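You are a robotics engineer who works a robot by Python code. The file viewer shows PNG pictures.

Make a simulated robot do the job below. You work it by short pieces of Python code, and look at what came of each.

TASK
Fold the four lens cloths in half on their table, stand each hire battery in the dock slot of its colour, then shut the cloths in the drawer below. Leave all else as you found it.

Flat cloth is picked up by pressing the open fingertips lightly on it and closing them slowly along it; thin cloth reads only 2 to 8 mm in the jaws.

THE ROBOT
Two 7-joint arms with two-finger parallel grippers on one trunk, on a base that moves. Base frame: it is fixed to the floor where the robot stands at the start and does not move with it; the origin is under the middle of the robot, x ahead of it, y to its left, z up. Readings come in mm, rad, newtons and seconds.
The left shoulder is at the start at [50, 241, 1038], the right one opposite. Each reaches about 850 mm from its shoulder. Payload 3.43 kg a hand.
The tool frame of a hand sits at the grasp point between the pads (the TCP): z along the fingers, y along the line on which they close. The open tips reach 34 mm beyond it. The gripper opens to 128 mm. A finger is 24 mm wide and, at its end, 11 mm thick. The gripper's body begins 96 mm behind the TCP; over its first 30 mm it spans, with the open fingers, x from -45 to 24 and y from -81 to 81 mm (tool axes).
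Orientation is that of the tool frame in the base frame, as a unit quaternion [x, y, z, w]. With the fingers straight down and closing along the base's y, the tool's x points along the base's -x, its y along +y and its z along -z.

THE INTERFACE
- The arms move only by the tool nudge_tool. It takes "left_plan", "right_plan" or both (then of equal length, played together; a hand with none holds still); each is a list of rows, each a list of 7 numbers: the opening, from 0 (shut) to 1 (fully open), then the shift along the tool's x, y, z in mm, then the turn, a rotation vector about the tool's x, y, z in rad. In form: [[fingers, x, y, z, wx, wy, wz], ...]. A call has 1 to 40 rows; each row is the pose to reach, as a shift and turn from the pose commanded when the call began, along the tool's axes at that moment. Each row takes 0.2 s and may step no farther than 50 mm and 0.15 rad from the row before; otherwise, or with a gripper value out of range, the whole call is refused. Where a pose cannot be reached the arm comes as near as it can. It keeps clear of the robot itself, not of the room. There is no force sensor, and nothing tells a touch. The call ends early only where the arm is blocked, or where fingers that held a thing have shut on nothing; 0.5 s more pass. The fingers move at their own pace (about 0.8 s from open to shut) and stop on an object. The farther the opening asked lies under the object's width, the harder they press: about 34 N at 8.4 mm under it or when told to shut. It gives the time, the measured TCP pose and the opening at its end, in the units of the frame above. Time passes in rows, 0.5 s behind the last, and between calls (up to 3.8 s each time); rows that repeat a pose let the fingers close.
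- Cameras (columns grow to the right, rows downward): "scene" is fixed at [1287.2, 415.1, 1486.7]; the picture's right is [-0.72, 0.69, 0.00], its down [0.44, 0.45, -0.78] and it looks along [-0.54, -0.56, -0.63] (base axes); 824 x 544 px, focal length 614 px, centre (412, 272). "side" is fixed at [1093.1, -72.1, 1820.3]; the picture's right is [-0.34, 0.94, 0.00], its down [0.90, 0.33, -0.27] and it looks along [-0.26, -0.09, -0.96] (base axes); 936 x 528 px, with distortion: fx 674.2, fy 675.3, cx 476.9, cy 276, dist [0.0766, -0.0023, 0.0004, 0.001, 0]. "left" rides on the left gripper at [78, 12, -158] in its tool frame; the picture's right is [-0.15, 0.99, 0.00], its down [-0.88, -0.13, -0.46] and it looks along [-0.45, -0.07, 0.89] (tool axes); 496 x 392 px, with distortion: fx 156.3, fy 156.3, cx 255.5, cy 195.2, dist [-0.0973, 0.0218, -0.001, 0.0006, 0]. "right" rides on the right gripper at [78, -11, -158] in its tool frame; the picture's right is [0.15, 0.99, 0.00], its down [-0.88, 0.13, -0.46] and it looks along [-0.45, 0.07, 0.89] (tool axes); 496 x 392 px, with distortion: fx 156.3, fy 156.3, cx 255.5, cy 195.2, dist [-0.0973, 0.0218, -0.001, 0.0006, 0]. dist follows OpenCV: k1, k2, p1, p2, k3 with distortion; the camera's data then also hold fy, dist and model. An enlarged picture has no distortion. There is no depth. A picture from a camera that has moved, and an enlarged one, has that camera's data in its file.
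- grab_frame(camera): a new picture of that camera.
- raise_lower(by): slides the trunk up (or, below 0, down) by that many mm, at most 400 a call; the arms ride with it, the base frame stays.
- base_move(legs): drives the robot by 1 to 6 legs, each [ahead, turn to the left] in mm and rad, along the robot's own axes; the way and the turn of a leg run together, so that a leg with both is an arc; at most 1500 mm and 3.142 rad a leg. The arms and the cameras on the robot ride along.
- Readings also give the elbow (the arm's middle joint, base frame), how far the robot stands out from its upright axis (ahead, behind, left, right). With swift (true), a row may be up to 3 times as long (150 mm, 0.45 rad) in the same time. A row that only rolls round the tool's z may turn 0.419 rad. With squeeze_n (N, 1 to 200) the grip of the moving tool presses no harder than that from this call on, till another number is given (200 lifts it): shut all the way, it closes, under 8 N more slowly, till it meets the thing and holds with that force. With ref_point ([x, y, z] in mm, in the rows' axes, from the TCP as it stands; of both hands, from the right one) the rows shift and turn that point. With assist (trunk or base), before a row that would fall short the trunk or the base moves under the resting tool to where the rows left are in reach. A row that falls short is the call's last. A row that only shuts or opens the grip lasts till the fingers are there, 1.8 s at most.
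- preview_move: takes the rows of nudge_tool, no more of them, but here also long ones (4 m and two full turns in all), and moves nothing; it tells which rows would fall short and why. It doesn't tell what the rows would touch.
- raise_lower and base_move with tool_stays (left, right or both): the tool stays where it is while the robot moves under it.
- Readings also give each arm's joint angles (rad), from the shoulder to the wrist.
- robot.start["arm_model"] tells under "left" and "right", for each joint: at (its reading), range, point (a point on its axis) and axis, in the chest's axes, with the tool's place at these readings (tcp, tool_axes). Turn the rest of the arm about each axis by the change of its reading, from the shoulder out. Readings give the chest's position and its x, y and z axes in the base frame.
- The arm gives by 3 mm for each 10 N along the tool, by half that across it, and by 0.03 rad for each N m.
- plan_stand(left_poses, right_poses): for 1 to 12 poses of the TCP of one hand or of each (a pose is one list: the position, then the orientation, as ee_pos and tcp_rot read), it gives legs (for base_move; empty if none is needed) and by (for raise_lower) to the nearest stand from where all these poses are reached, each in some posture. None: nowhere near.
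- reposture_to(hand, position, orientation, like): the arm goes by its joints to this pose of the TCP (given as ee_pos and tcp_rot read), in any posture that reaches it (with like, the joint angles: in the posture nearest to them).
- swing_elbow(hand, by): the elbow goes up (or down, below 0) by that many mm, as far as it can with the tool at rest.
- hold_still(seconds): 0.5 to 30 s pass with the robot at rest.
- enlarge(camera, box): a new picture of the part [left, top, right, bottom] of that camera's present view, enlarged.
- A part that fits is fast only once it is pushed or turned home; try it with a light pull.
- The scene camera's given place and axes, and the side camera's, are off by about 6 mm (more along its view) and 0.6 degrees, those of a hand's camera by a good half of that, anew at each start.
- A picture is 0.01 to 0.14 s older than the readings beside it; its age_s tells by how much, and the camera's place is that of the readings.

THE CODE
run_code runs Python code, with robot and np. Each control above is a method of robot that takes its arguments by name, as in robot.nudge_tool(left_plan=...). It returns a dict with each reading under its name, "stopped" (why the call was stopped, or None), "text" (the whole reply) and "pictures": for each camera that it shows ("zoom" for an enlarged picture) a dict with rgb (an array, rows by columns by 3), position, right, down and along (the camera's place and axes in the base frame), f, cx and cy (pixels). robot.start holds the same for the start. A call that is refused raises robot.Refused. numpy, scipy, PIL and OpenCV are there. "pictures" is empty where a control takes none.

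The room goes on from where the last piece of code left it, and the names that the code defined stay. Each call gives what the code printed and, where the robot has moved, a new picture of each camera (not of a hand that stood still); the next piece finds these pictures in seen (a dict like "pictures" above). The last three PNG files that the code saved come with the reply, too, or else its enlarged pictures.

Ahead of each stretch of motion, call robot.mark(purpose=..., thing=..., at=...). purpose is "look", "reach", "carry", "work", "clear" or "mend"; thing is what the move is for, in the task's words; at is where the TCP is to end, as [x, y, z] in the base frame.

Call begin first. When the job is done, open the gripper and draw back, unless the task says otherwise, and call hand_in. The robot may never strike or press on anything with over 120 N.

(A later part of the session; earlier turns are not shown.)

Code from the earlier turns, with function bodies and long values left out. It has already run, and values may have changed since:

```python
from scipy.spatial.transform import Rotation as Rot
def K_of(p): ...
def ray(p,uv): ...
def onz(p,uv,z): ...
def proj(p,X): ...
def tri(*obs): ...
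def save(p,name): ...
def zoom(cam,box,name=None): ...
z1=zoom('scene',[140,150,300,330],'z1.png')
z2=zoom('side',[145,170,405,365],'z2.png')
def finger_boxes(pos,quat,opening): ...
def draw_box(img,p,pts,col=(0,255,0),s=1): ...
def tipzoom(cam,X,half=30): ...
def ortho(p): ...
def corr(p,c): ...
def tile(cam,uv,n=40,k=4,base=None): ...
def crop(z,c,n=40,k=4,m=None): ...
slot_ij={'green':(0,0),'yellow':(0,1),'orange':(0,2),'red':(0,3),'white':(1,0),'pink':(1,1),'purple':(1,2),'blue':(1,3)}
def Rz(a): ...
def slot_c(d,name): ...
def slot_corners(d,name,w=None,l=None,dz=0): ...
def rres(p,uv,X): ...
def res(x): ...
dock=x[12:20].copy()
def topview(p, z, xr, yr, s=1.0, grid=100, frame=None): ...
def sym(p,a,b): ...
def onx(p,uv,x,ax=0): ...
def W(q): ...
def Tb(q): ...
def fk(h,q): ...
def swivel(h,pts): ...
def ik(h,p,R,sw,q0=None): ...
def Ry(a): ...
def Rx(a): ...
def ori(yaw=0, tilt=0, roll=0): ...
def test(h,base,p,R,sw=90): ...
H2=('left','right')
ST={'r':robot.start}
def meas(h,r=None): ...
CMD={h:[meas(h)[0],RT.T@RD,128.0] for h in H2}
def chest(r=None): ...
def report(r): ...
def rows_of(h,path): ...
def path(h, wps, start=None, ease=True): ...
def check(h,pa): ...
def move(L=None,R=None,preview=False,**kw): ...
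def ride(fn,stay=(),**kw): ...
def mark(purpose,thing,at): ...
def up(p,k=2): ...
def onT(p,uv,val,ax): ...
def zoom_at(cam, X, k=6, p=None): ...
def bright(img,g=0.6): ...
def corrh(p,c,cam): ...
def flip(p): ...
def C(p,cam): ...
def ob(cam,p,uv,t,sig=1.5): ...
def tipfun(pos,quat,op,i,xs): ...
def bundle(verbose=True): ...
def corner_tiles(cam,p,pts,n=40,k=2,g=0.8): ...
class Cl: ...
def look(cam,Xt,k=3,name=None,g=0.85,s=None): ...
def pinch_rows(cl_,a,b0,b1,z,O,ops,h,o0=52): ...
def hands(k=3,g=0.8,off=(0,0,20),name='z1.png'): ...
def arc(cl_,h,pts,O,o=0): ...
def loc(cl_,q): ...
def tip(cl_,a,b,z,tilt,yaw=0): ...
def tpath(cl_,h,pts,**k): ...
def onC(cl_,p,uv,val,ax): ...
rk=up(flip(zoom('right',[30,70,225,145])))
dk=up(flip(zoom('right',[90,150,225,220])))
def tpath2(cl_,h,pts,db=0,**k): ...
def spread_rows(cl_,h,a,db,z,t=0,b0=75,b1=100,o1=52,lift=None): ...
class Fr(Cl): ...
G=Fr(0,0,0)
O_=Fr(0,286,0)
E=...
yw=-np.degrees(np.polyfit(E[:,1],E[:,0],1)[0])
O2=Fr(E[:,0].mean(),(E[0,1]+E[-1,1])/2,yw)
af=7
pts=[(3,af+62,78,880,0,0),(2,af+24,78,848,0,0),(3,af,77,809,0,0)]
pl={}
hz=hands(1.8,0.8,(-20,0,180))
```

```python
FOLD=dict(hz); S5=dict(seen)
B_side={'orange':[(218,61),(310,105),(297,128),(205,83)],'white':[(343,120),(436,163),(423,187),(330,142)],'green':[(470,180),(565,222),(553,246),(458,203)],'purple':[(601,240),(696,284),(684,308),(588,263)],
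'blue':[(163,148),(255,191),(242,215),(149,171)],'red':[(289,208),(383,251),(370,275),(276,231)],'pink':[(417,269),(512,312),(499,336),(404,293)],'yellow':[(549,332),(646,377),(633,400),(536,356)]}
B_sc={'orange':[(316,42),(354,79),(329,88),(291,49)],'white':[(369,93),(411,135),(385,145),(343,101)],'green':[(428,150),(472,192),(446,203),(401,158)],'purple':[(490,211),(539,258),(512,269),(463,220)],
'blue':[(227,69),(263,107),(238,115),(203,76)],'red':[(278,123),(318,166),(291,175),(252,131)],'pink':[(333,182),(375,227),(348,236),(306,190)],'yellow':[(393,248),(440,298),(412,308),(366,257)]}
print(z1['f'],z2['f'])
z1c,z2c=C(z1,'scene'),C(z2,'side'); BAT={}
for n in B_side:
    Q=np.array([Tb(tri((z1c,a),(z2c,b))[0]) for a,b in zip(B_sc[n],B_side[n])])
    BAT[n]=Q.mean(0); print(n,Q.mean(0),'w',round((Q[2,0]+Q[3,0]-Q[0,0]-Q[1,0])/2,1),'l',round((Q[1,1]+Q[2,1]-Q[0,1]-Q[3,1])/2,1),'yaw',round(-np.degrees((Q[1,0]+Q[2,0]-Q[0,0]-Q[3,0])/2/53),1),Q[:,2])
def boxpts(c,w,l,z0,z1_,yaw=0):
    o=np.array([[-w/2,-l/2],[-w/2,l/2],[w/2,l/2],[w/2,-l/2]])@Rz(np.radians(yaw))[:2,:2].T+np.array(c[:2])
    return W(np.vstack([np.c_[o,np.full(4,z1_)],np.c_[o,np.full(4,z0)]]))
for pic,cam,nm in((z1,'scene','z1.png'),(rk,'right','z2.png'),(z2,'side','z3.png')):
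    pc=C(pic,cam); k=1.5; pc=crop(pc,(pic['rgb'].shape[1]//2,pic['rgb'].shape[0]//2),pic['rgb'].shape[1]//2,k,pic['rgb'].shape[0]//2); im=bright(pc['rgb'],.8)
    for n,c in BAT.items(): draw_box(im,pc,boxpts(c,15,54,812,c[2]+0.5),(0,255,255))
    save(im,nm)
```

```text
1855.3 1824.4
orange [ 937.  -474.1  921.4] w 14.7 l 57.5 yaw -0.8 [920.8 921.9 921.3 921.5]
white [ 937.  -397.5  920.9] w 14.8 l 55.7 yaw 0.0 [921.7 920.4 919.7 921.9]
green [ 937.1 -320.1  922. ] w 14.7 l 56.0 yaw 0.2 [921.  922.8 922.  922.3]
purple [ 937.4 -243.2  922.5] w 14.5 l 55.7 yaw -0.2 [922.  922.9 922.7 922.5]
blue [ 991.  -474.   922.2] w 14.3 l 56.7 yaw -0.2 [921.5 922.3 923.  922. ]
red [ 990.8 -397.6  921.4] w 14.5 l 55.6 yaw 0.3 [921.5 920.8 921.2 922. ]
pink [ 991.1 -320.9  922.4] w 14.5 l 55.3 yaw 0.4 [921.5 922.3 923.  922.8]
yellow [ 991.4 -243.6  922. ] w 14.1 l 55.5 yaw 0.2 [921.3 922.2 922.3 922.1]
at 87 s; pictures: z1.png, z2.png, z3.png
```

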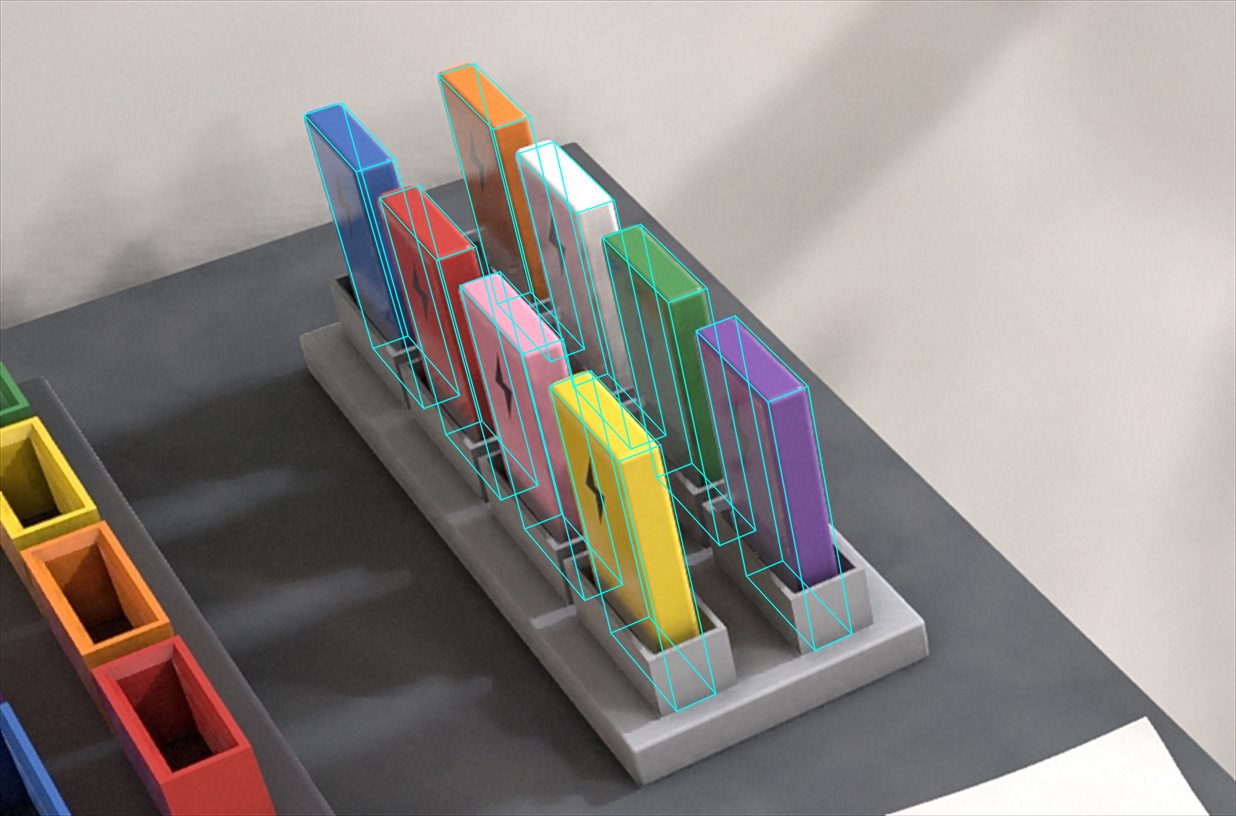

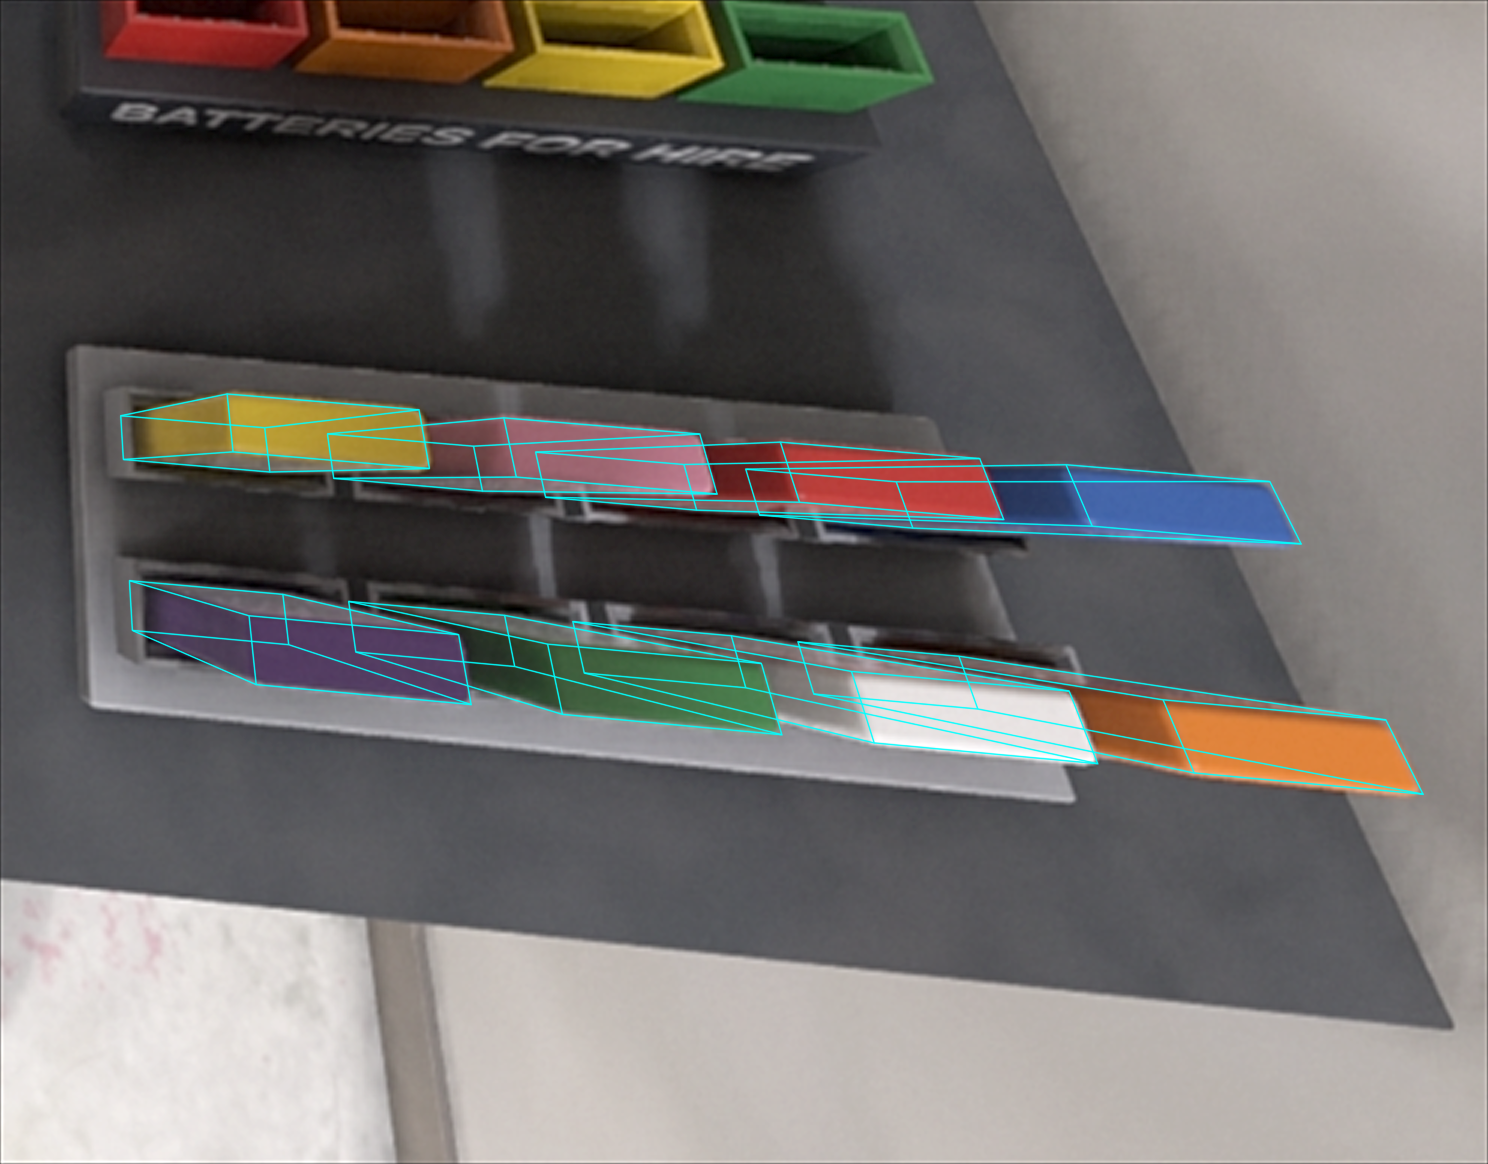

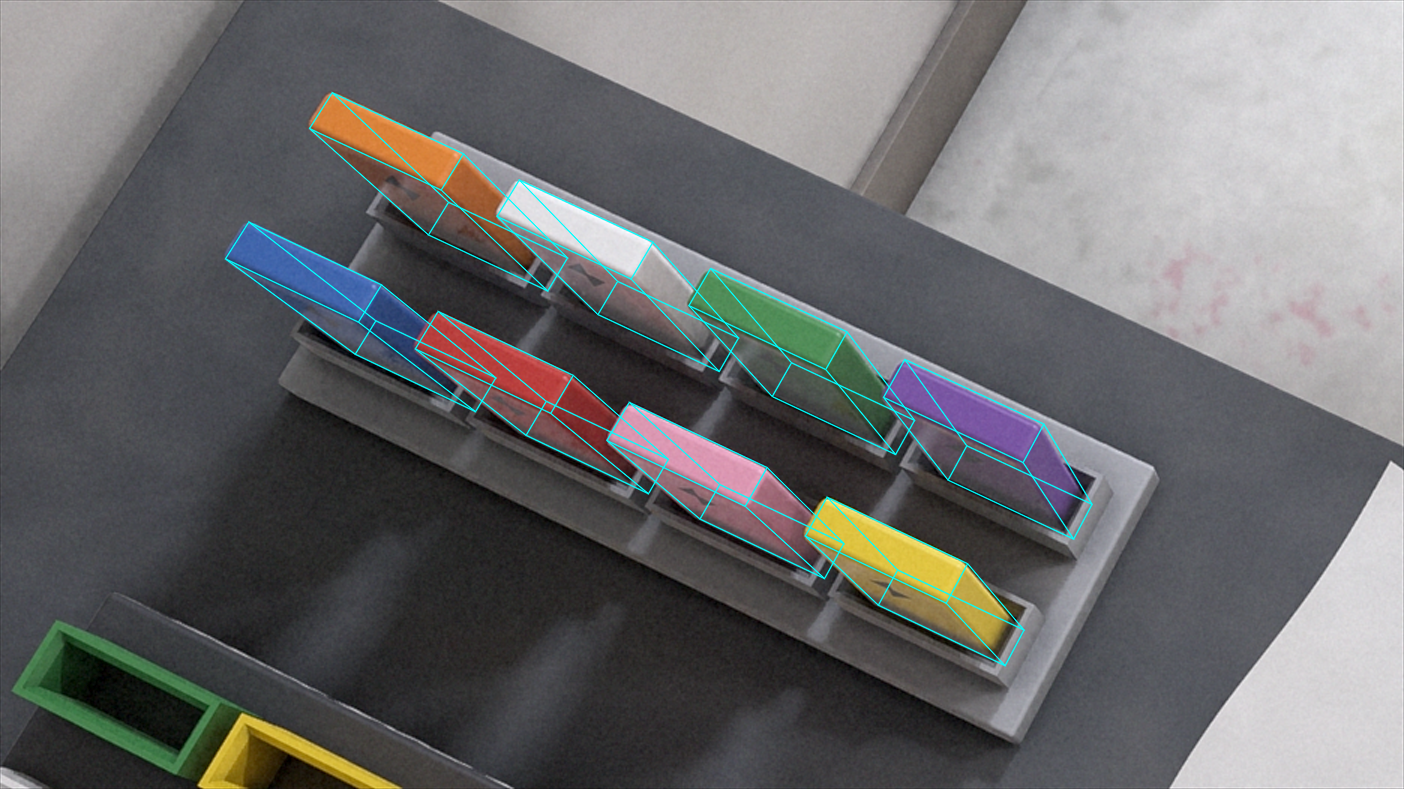

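```python
D3={'red':[(300,403),(132,390),(120,327),(291,339)],'orange':[(498,419),(328,405),(310,340),(483,353)],'yellow':[(700,434),(527,420),(503,355),(679,368)],'green':[(904,451),(728,436),(700,369),(875,382)],
'blue':[(281,285),(125,275),(113,217),(274,227)],'purple':[(468,298),(307,287),(293,229),(455,239)],'pink':[(657,312),(495,300),(475,241),(639,251)],'white':[(850,326),(684,314),(660,253),(825,264)]}
for n,l in D3.items():
    for k,uv in enumerate(l): ob('right',dk,uv,(lambda e,n=n,k=k: slot_corners(e['dock'],n)[k]),2.0)
bundle(False)
def SL(n): return Tb(slot_c(dock,n))
for n in slot_ij: print(n,SL(n))
zq=zoom_at('side',W(SL('purple')+[-20,30,-10]),6); zq=crop(C(zq,'side'),(468,263),400,1.6,250); im=bright(zq['rgb'],.6)
for n in('blue','purple','red','orange'):
    draw_box(im,zq,boxpts(SL(n),27.6,68.1,836,876.3),(0,255,255))
save(im,'z1.png')
zq2=zoom_at('scene',W(SL('blue')+[-25,10,-35]),6); zq2=crop(C(zq2,'scene'),(412,272),400,1.6,270); im=bright(zq2['rgb'],.6)
for n in('blue','red'): draw_box(im,zq2,boxpts(SL(n),27.6,68.1,836,876.3),(0,255,255))
save(im,'z2.png')
```

```text
scene [ -6.9  -9.3 -10.8] [ 2.1  9.7 -3.2] +- [0.8 0.8 1. ] [1.  0.9 0.7]
side [-2.1  0.8 -0.2] [-0.5 -1.4 -8.3] +- [1.6 1.6 1. ] [1.6 1.6 0.5]
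left [-0.6 -0.9  2. ] [-2.1  4.8 -5.6] +- [0.4 0.5 0.7] [1.3 1.2 1.5]
right [ 0.9 -4.8  3.1] [ 2.7  3.9 -7.3] +- [0.4 0.4 0.5] [1.1 1.  1. ]
dock [1174.5 -360.1  876.6] -0.17 [54.1 76.8 27.8 67.9] +- [0.3 0.6 0.5] finger [0.5 0.8 0.5] cost 66.1 199
worst [(184, 'right', 'f', 3.2), (168, 'right', 'f', 2.4), (172, 'right', 'f', 2.0), (77, 'scene', 'f', 2.0), (138, 'right', 'f', 1.8), (100, 'left', 'hl', 1.7)]
green [1147.1 -475.2  876.6]
yellow [1147.3 -398.4  876.6]
orange [1147.6 -321.6  876.6]
red [1147.8 -244.8  876.6]
white [1201.2 -475.4  876.6]
pink [1201.4 -398.6  876.6]
purple [1201.6 -321.8  876.6]
blue [1201.9 -244.9  876.6]
at 87 s; pictures: z1.png, z2.png
```

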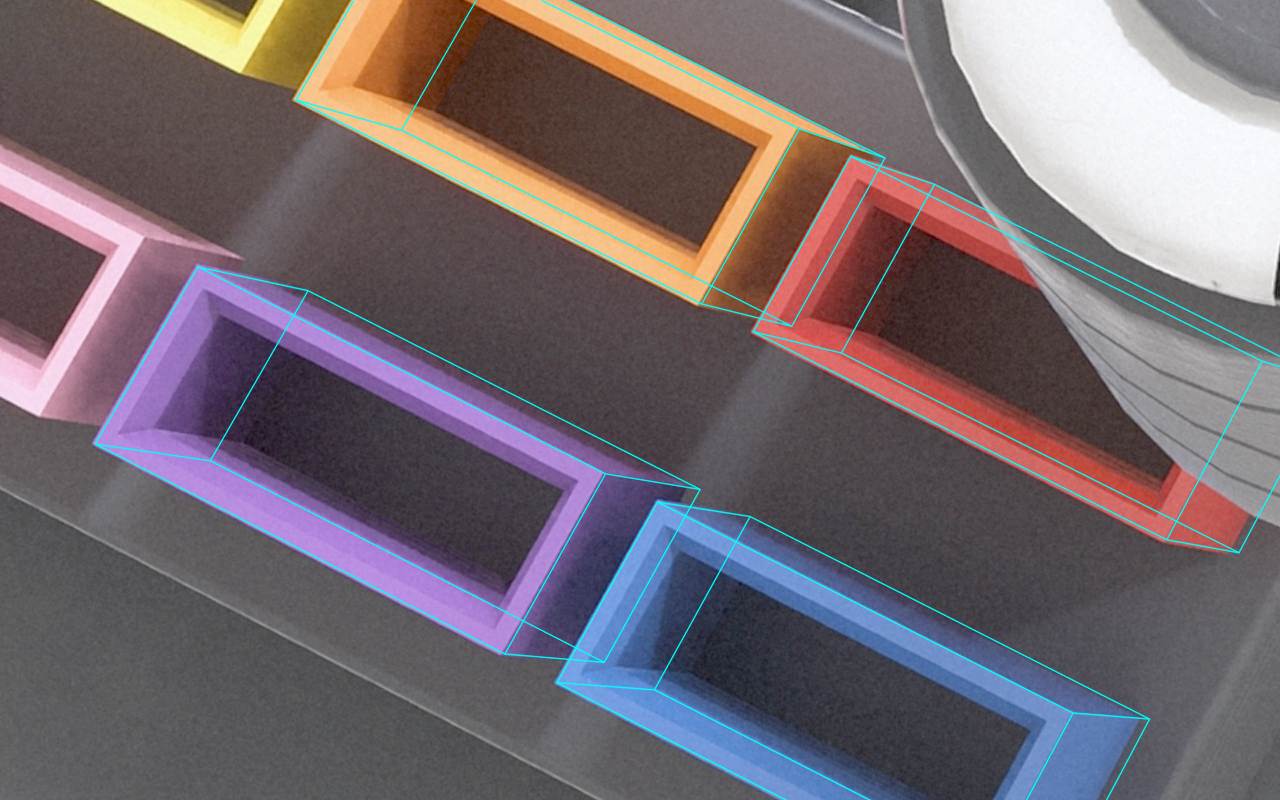

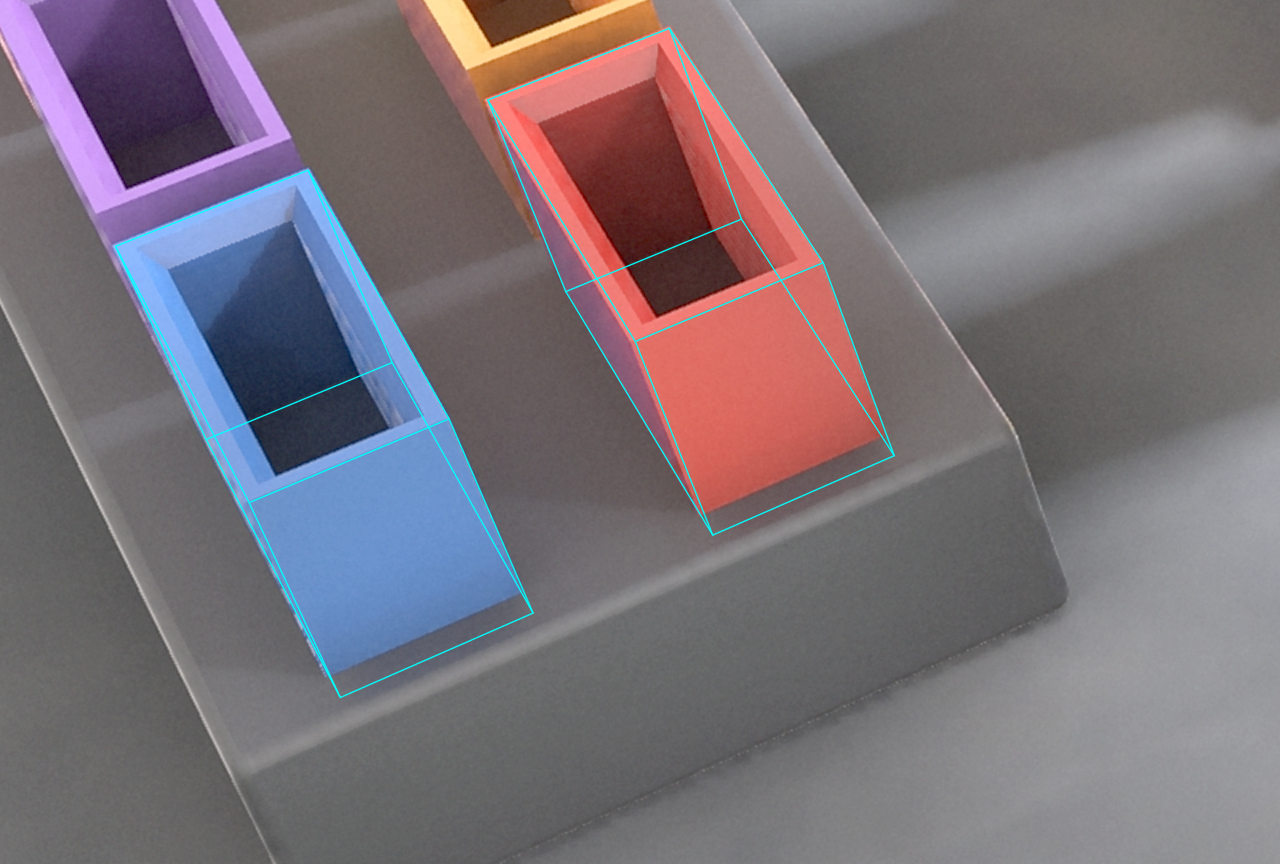

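```python
rack_ij={'orange':(0,0),'white':(0,1),'green':(0,2),'purple':(0,3),'blue':(1,0),'red':(1,1),'pink':(1,2),'yellow':(1,3)}
BP={n:np.array([937.1+54*i+0.12*(j-1.5),-358.8+77*(j-1.5),922.]) for n,(i,j) in rack_ij.items()}
print(ST['r']['right_joint angles'])
for hd in(0,-6):
  base=(661,17,hd,1172)
  for yaw in(90,-90):
    print(hd,yaw)
    for p in[(937,-243,914),(937,-474,914),(937,-243,1040),(1201,-475,942),(1201,-475,1040),(1202,-245,942)]:
        q,e,E,d,s_=test('right',base,p,ori(yaw,0),95); print('  ',p,'err',round(e,1),'elbow',E.round(0),'d',round(d),q.round(2).tolist())
```

```text
[1.791, 0.15, -1.607, 1.545, -1.353, 1.571, -1.342]
0 90
   (937, -243, 914) err 67.7 elbow [ 920. -404. 1316.] d 232 [2.24, 0.65, -2.55, 2.49, -1.7, 0.96, -2.98]
   (937, -474, 914) err 213.6 elbow [ 858. -494. 1221.] d 232 [2.0, 1.09, -2.55, 2.49, -2.09, 1.45, -2.98]
   (937, -243, 1040) err 62.3 elbow [ 909. -463. 1171.] d 232 [1.51, 0.93, -0.97, 2.49, -1.15, 1.99, -2.98]
   (1201, -475, 942) err 255.1 elbow [ 897. -462. 1244.] d 369 [2.02, 0.91, -2.55, 1.98, -2.23, 1.0, -2.98]
   (1201, -475, 1040) err 284.8 elbow [ 879. -453. 1297.] d 337 [2.29, 0.87, -2.55, 2.11, -2.01, 1.16, -2.98]
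   (1202, -245, 942) err 160.6 elbow [ 945. -367. 1318.] d 351 [2.19, 0.51, -2.55, 2.05, -1.82, 0.82, -2.98]
0 -90
   (937, -243, 914) err 3.5 elbow [ 818. -516. 1183.] d 232 [1.72, 1.28, -1.84, 2.49, -1.63, 1.47, -0.36]
   (937, -474, 914) err 0.0 elbow [ 643. -527. 1183.] d 338 [1.43, 1.86, -1.53, 2.1, -1.59, 1.46, -1.33]
   (937, -243, 1040) err 0.0 elbow [ 802. -510. 1251.] d 249 [2.35, 1.23, -1.95, 2.43, -1.14, 1.63, -0.41]
   (1201, -475, 942) err 0.0 elbow [ 900. -470. 1187.] d 550 [1.66, 0.98, -1.72, 1.03, -1.49, 1.54, -1.52]
   (1201, -475, 1040) err 0.0 elbow [ 903. -460. 1236.] d 560 [1.92, 0.92, -1.84, 0.95, -1.41, 1.7, -1.56]
   (1202, -245, 942) err 0.0 elbow [ 955. -416. 1191.] d 491 [1.66, 0.73, -1.69, 1.4, -1.5, 1.52, -0.9]
-6 90
   (937, -243, 914) err 63.1 elbow [ 888. -398. 1335.] d 232 [2.27, 0.53, -2.55, 2.49, -1.72, 0.87, -2.98]
   (937, -474, 914) err 207.2 elbow [ 831. -493. 1242.] d 232 [2.05, 0.97, -2.55, 2.49, -2.09, 1.37, -2.98]
   (937, -243, 1040) err 71.2 elbow [ 888. -464. 1167.] d 232 [1.5, 0.81, -1.0, 2.49, -1.22, 1.99, -2.98]
   (1201, -475, 942) err 251.9 elbow [ 875. -460. 1254.] d 383 [2.01, 0.79, -2.55, 1.92, -2.25, 0.88, -2.98]
   (1201, -475, 1040) err 281.7 elbow [ 856. -449. 1308.] d 352 [2.26, 0.75, -2.55, 2.04, -2.05, 1.01, -2.98]
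   (1202, -245, 942) err 166.1 elbow [ 924. -355. 1326.] d 366 [2.18, 0.37, -2.55, 1.99, -1.83, 0.72, -2.98]
-6 -90
   (937, -243, 914) err 0.0 elbow [ 809. -513. 1184.] d 253 [1.68, 1.12, -1.78, 2.42, -1.63, 1.46, -0.38]
   (937, -474, 914) err 0.0 elbow [ 644. -536. 1182.] d 352 [1.17, 1.67, -1.27, 2.04, -1.58, 1.46, -1.3]
   (937, -243, 1040) err 0.0 elbow [ 796. -508. 1250.] d 273 [2.1, 1.09, -1.72, 2.35, -1.17, 1.63, -0.43]
   (1201, -475, 942) err 0.0 elbow [ 901. -451. 1185.] d 572 [1.63, 0.76, -1.69, 0.86, -1.49, 1.54, -1.58]
   (1201, -475, 1040) err 0.0 elbow [ 906. -439. 1233.] d 581 [1.83, 0.71, -1.76, 0.76, -1.42, 1.7, -1.63]
   (1202, -245, 942) err 0.0 elbow [ 944. -399. 1189.] d 517 [1.64, 0.54, -1.67, 1.26, -1.49, 1.53, -0.97]
at 87 s; pictures: none, as the robot has not moved
```

```python
OB=ori(-90-0.13,0)
mark('reach','blue hire battery',BP['blue']+[0,0,-8])
r=ride(robot.base_move,legs=[[0,-0.47]])
pR=path('right',[(13,BP['blue']+[0,0,56],OB,32)])
pL=path('left',[(13,(1000,295,955),ori(0,0),52)])
move(pL,pR,preview=True); print(check('right',pR))
```

```text
L [1187.5  159.8 1006.9] d [ 1.   0.7 -1.6] rot err mrad [5. 3. 4.] open 52.2 elbow [1009.  401. 1222.] sw 94
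R [1085.   -12.5 1008.1] d [ 1.3  0.  -0.5] rot err mrad [-4.  1. -3.] open 51.6 elbow [ 976. -293. 1239.] sw 99
t 89.2 chest [ 661.    17.9 1171.9] hd -7.39 out [550.0, 280.0, 490.0, 320.0]
{'left': (np.float64(27.3), 0.062), 'right': (np.float64(54.4), 0.119)} every row is in reach
(np.float64(54.4), 0.119)
at 89 s; pictures: scene, right, left, side
```

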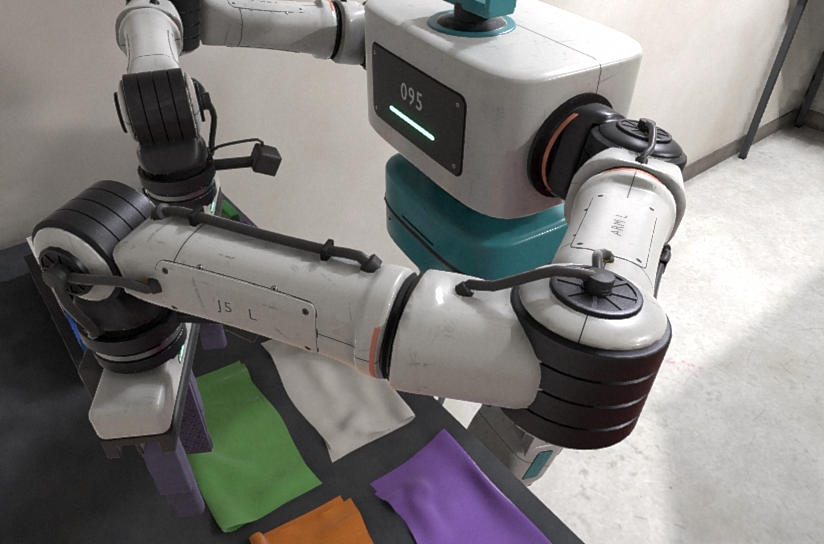

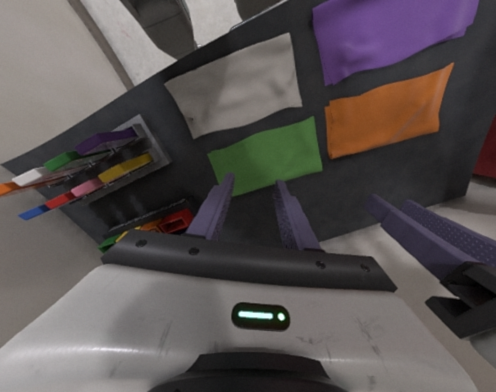

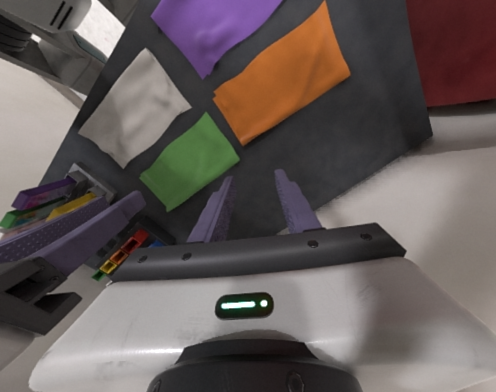

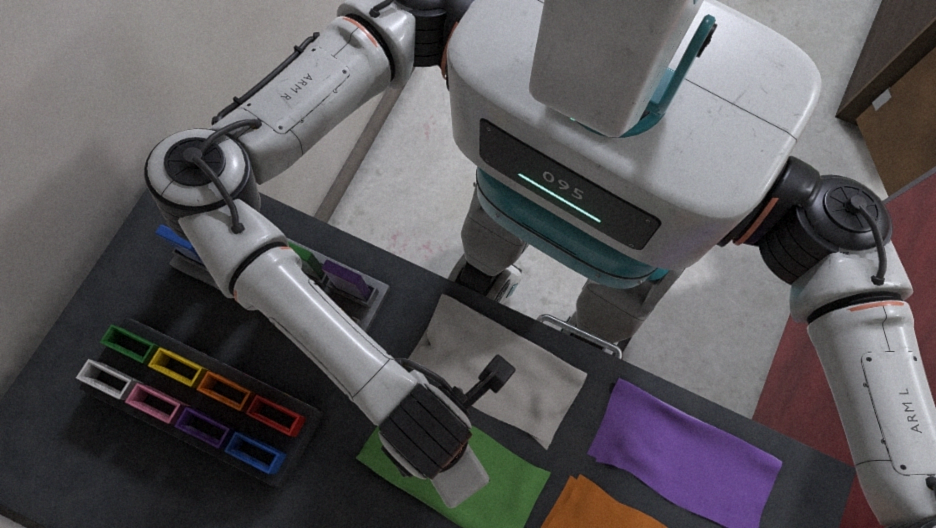

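```python
pR=path('right',[(15,BP['blue']+[0,0,52],OB,32)])
pL=path('left',[(15,(1000,295,955),ori(0,0),52)])
r=move(pL,pR)
def overlay(cam,Xt,k,items,name,s=1.6,g=0.75,fingers=False):
    z=C(zoom_at(cam,W(Xt),k),cam); Hh,Wd=z['rgb'].shape[:2]; z=crop(z,(Wd//2,Hh//2),Wd//2,s,Hh//2); im=bright(z['rgb'],g)
    for b in items: draw_box(im,z,b,(0,255,255))
    if fingers:
        for b in finger_boxes(ST['r']['right_ee_pos'],ST['r']['right_tcp_rot'],ST['r']['right_opening']): draw_box(im,z,b,(0,255,0))
    if name: save(im,name)
    return z,im
bb=[boxpts(BP[n],15,55,812,922) for n in BP]
zq,_=overlay('right',BP['blue']+[0,0,0],3,bb[4:6]+bb[:1],'z1.png',2,fingers=True)
zq2,_=overlay('scene',BP['blue']+[0,0,0],6,bb[4:6],'z2.png',1.4,fingers=True)
```

```text
L [1001.2  296.2  954. ] d [ 1.2  1.2 -1. ] rot err mrad [2. 8. 4.] open 52.2 elbow [ 836.  546. 1180.] sw 90
R [ 992.7 -475.2  971.9] d [ 1.8 -0.9 -2.1] rot err mrad [-3.  3. -3.] open 33.6 elbow [ 699. -538. 1183.] sw 88
t 92.8 chest [ 661.    17.6 1171.9] hd -7.42 out [460.0, 280.0, 610.0, 600.0]
at 93 s; pictures: scene, right, left, side, z1.png, z2.png
```

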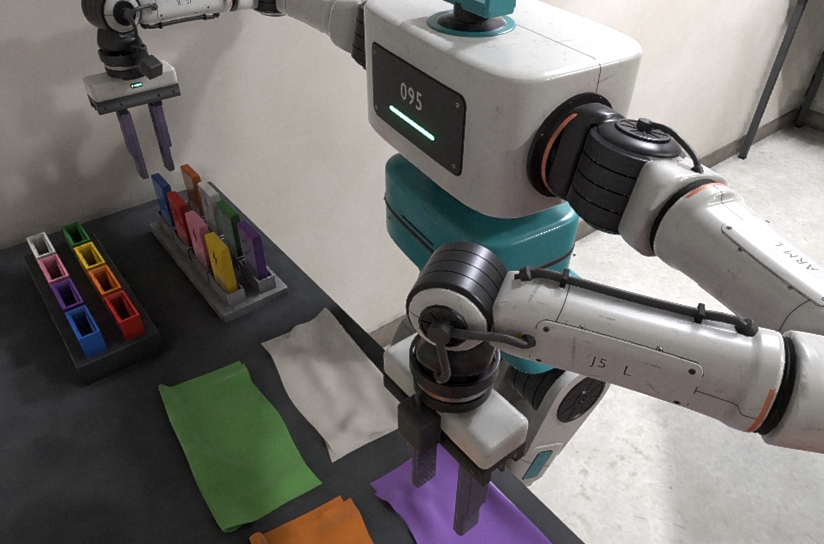

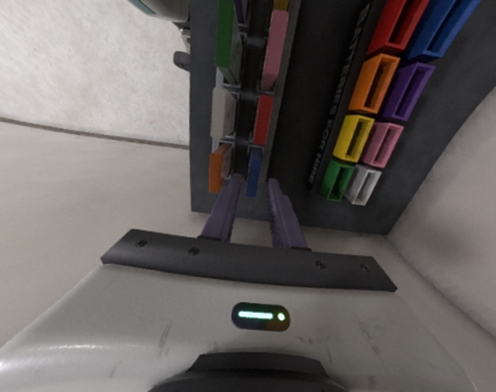

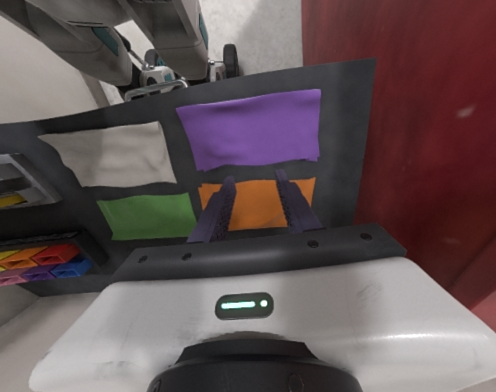

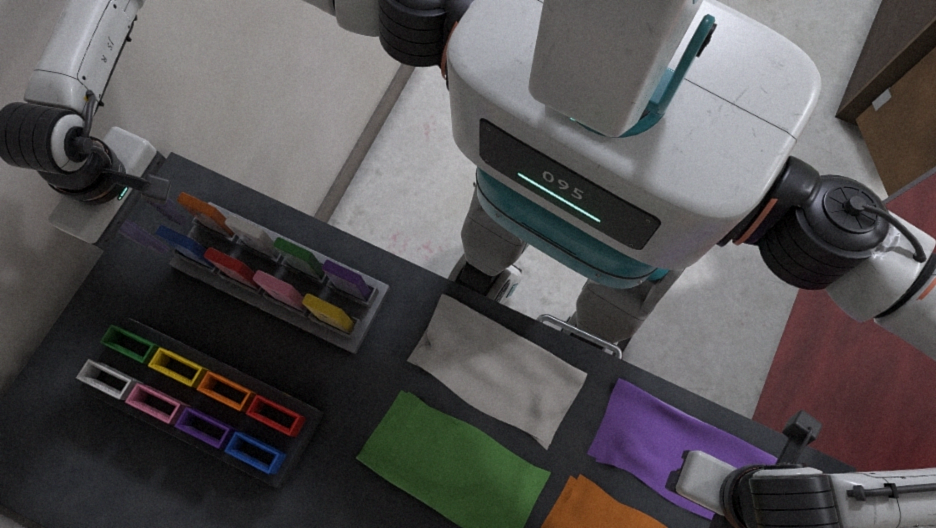

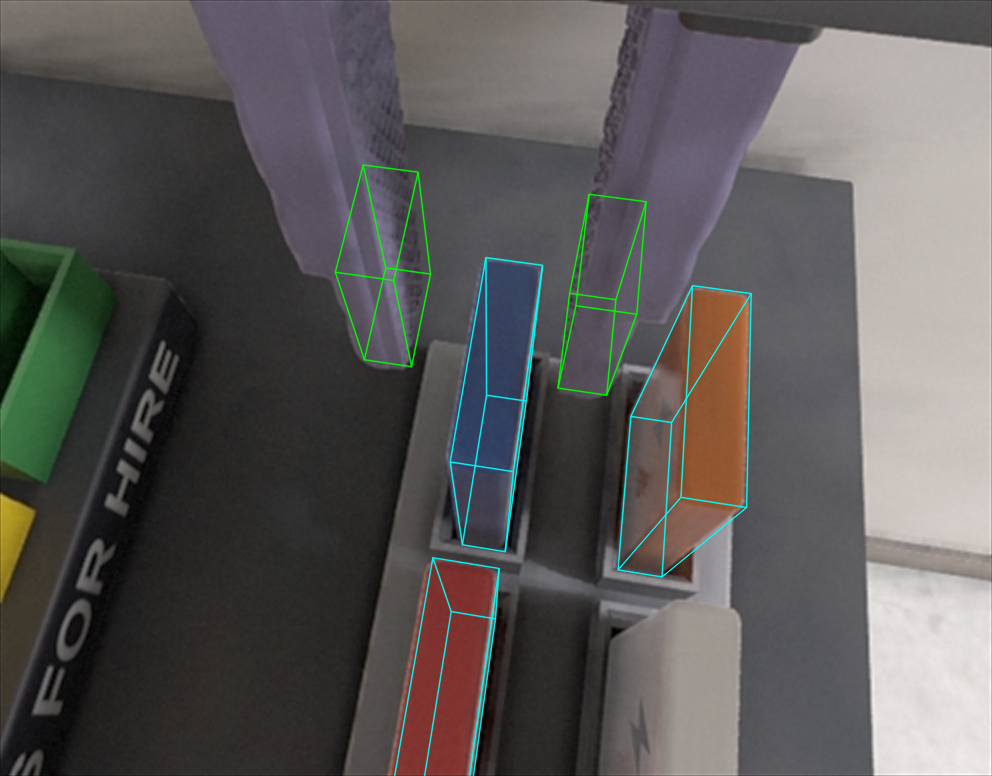

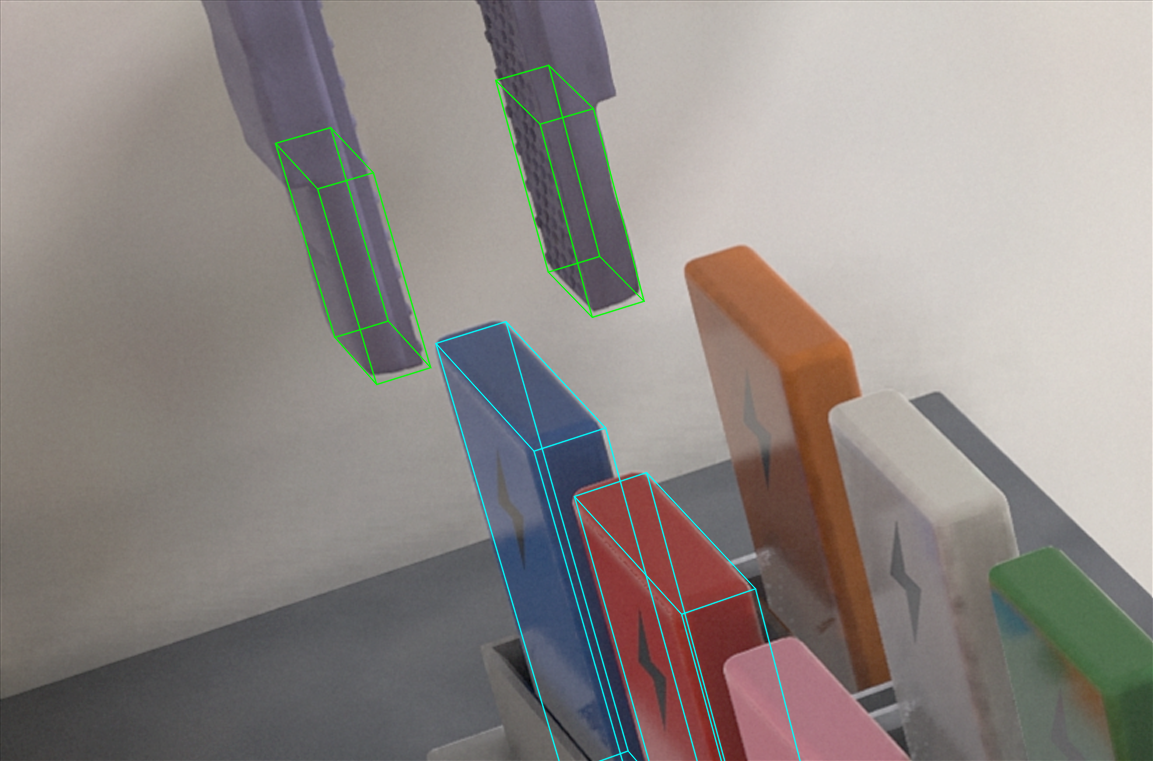

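```python
def sync(h='right',w=1.0,wr=0.5):
    p,R=meas(h); CMD[h][0]=CMD[h][0]+w*(p-CMD[h][0]); CMD[h][1]=CMD[h][1]@Rot.from_rotvec(wr*Rot.from_matrix(CMD[h][1].T@R).as_rotvec()).as_matrix()
def smooth_path(h,pts,R,o,vmax=42,acc=16,v0=0,ops=None,r=30):
    # polyline with rounded corners, sampled with an eased speed profile
    P=[np.array(CMD[h][0])]+[np.array(p,float) for p in pts]; out=[P[0]]
    for i in range(1,len(P)-1):
        a,b,c=P[i-1],P[i],P[i+1]; ri=r[i-1] if hasattr(r,'__len__') else r
        d1=min(ri,np.linalg.norm(b-a)*(0.5 if i>1 else 1)); d2=min(ri,np.linalg.norm(c-b)*(0.5 if i<len(P)-2 else 1))
        s_=b+(a-b)/np.linalg.norm(a-b)*d1; e_=b+(c-b)/np.linalg.norm(c-b)*d2
        for t in np.linspace(0,1,12): out.append((1-t)**2*s_+2*t*(1-t)*b+t*t*e_)
    out.append(P[-1]); out=np.array(out); s_=np.r_[0,np.cumsum(np.linalg.norm(np.diff(out,axis=0),axis=1))]; Lt=s_[-1]
    ss=np.linspace(0,Lt,400); sm=(ss[1:]+ss[:-1])/2; v=np.minimum(vmax,np.minimum(np.sqrt(2*acc*sm+v0**2),np.sqrt(2*acc*0.7*(Lt-sm))))
    tt=np.r_[0,np.cumsum(np.diff(ss)/v)]; n=int(np.ceil(tt[-1])); sq=np.interp(np.arange(1,n+1)/n*tt[-1],tt,ss)
    return [(np.array([np.interp(q,s_,out[:,k]) for k in range(3)]),R,o) for q in sq]
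GZ=914.0; LOW=GZ-812   # battery bottom below the TCP
where={n:('rack',BP[n]) for n in BP}
def clearance(rows,held):
    worst=(1e9,None); prev=CMD['right'][0]
    for p,_,o in rows:
        for t in(.25,.5,.75,1):
            q=prev+(p-prev)*t; w_=(15 if held else o)
            parts=[(q+[-7.5,-27.5,-LOW],q+[7.5,27.5,8])] if held else []
            for sg in(-1,1): parts.append((q+[min(sg*w_/2,sg*(w_/2+17)),-12,-34],q+[max(sg*w_/2,sg*(w_/2+17)),12,90]))
            for n,(k,c) in where.items():
                if n==held: continue
                lo,hi=c+[-7.5,-27.5,-110],c+[7.5,27.5,0]
                for a,b in parts:
                    d=np.linalg.norm(np.maximum(0,np.maximum(lo-b,a-hi)))
                    if d<worst[0]: worst=(round(d,1),n,q.round(0))
        prev=p
    return worst
def grip(n):
    mark('reach',n+' hire battery',[*BP[n][:2],GZ]); sync()
    rows=smooth_path('right',[[*BP[n][:2],GZ]],OB,32,30,12); rows+= [(rows[-1][0],OB,0)]
    return move(R=rows)
def carry_rows(n,zb=937):
    s_=SL(n); b=BP[n]; zc=zb+LOW
    pts=[[b[0],b[1],zc]]
    if abs(s_[1]-b[1])>20: pts.append([1085,s_[1],zc] if s_[0]>1180 else [1075,s_[1],zc])
    pts+=[[s_[0],s_[1],zc],[s_[0],s_[1],876.6+8+LOW]]
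    return smooth_path('right',pts,OB,0,r=[22]+[45]*(len(pts)-3)+[38])
r=grip('blue')
rows=carry_rows('blue'); print(len(rows),check('right',rows),clearance(rows,'blue'))
if 10<r['right_opening']<17:
    mark('carry','blue hire battery',[*SL('blue')[:2],942.5])
    r=move(R=rows)
def heldbox(low=LOW):
    p,R=meas('right'); loc_=np.array([[x,y,z] for z in(-8,low) for x,y in((-27.5,-7.5),(27.5,-7.5),(27.5,7.5),(-27.5,7.5))]); return W(p+loc_@R.T)
def slotview(n):
    it=[heldbox(),boxpts(SL(n),27.8,68,840.5,876.6)]
    a=overlay('scene',SL(n)+[0,0,20],6,it,None,1.2)[1]; b=overlay('side',SL(n)+[0,0,20],6,it,None,1.2)[1]; c=overlay('right',SL(n)+[0,0,20],5,it,None,1.6)[1]
    save(np.hstack([a[:,150:850],np.pad(b,((0,a.shape[0]-b.shape[0]),(0,0),(0,0)))[:,200:900]]),'z1.png'); save(c,'z2.png')
slotview('blue')
```

```text
L [1001.3  296.1  954.1] d [ 1.3  1.1 -0.9] rot err mrad [2. 8. 4.] open 52.2 elbow [ 836.  546. 1180.] sw 90
R [ 991.3 -474.2  913.6] d [ 0.4  0.1 -0.4] rot err mrad [-1.  1. -4.] open 15.7 elbow [ 698. -538. 1174.] sw 93
t 94.7 chest [ 661.    17.5 1171.9] hd -7.42 out [460.0, 280.0, 610.0, 600.0]
16 (np.float64(39.5), 0) (np.float64(10.0), 'red', array([ 997., -460., 1030.]))
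L [1001.4  296.   954.1] d [ 1.4  1.  -0.9] rot err mrad [2. 8. 4.] open 52.2 elbow [ 836.  546. 1179.] sw 90
R [1202.7 -243.9  986.2] d [ 0.8  1.1 -0.4] rot err mrad [ 1.  1. -3.] open 15.7 elbow [ 941. -391. 1213.] sw 96
t 98.3 chest [ 661.1   17.6 1171.4] hd -7.42 out [640.0, 280.0, 610.0, 440.0]
at 98 s; pictures: scene, right, side, z1.png, z2.png
```

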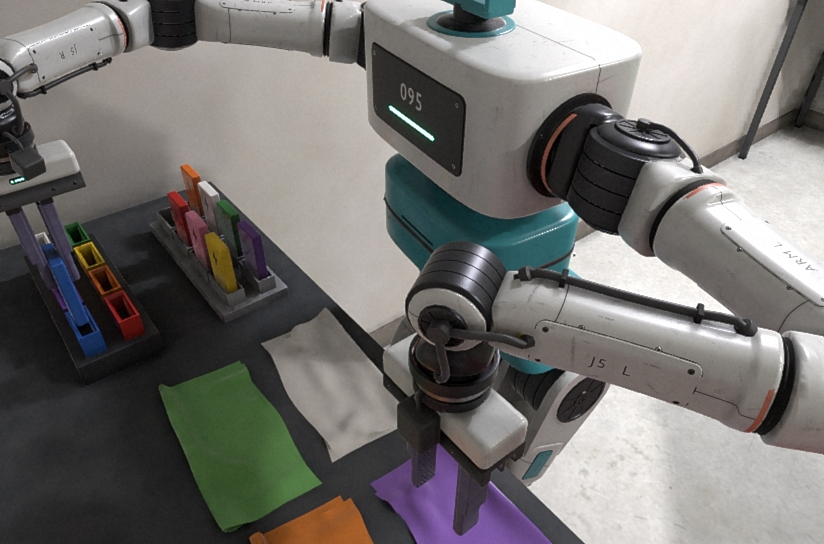

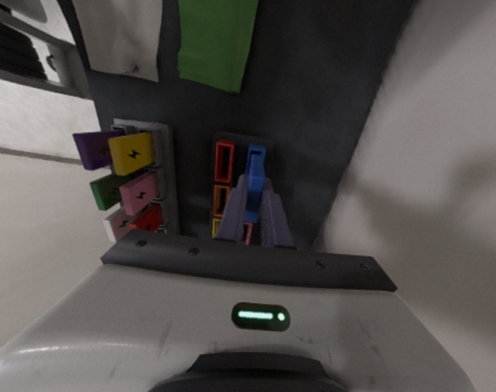

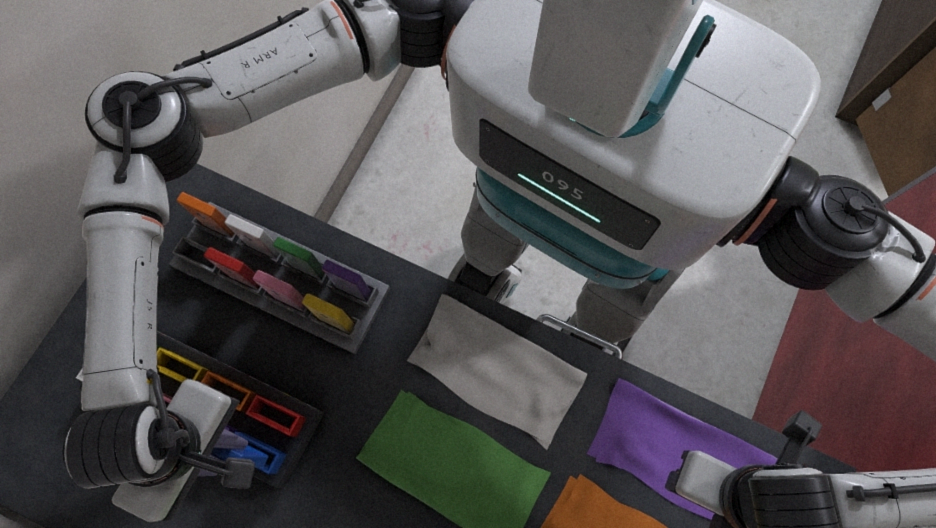

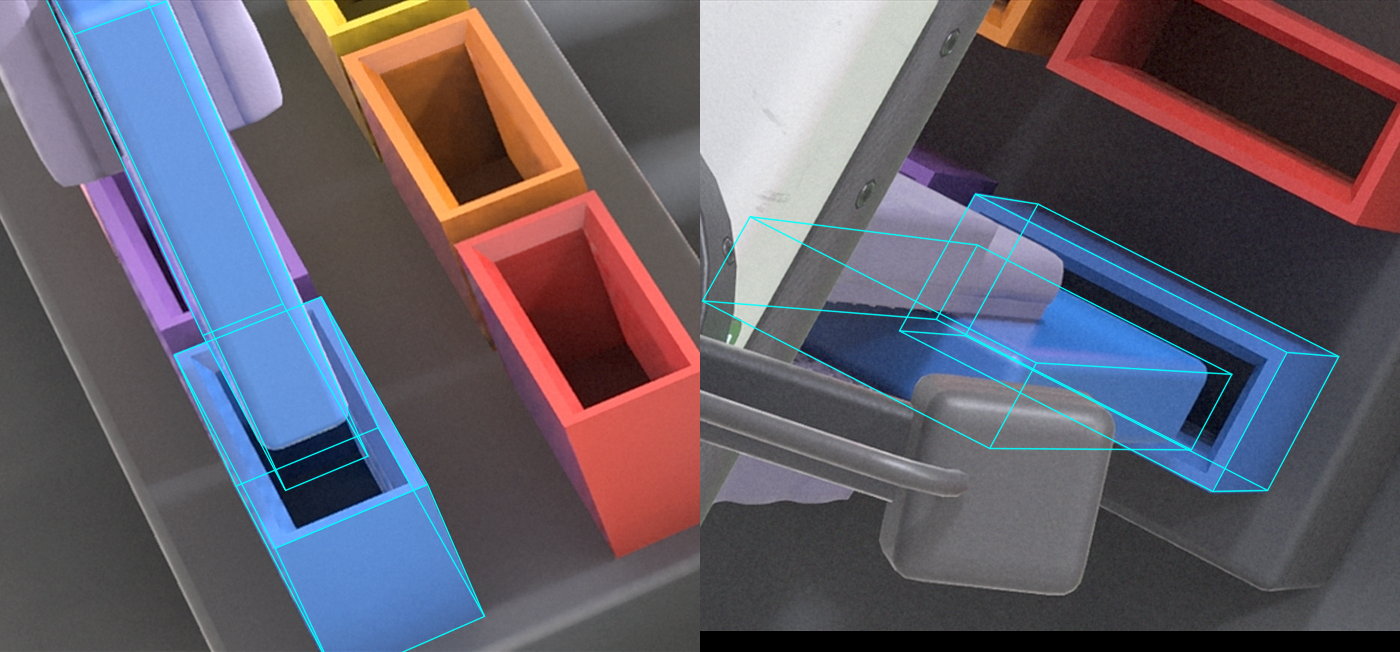

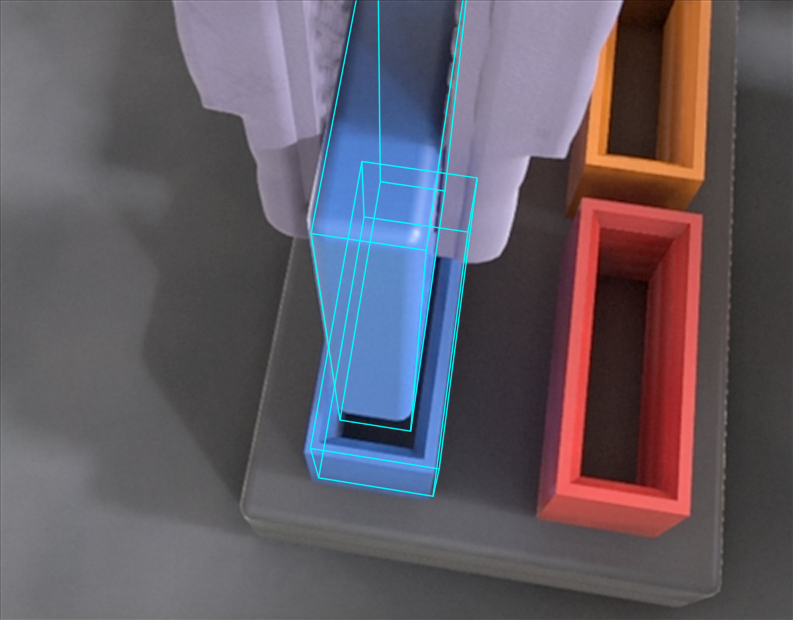

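```python
it=[heldbox(96),boxpts(SL('blue'),27.8,68,840.5,876.6)]
za_,a=overlay('scene',SL('blue')+[0,0,20],6,[],None,1.2); zb_,b=overlay('side',SL('blue')+[0,0,20],6,[],None,1.2); zc_,c=overlay('right',SL('blue')+[0,0,20],5,[],None,1.6)
p,R=meas('right')
for uvs in(((267+150,453),(1179-700+200,444),(340,414)),((351+150,419),(1211-700+200,368),(413,422))):
    X,e=tri((za_,uvs[0]),(zb_,uvs[1]),(zc_,uvs[2])); print(Tb(X),Tb(X)-p,e)
```

```text
[1209.5 -215.7  894.2] [  6.8  28.2 -92. ] [0.7, 0.7, 0.4]
[1194.8 -216.9  893.4] [ -7.9  27.  -92.8] [0.3, 0.8, 0.8]
at 98 s; pictures: 284_zoom.png, 286_zoom.png, 288_zoom.png
```

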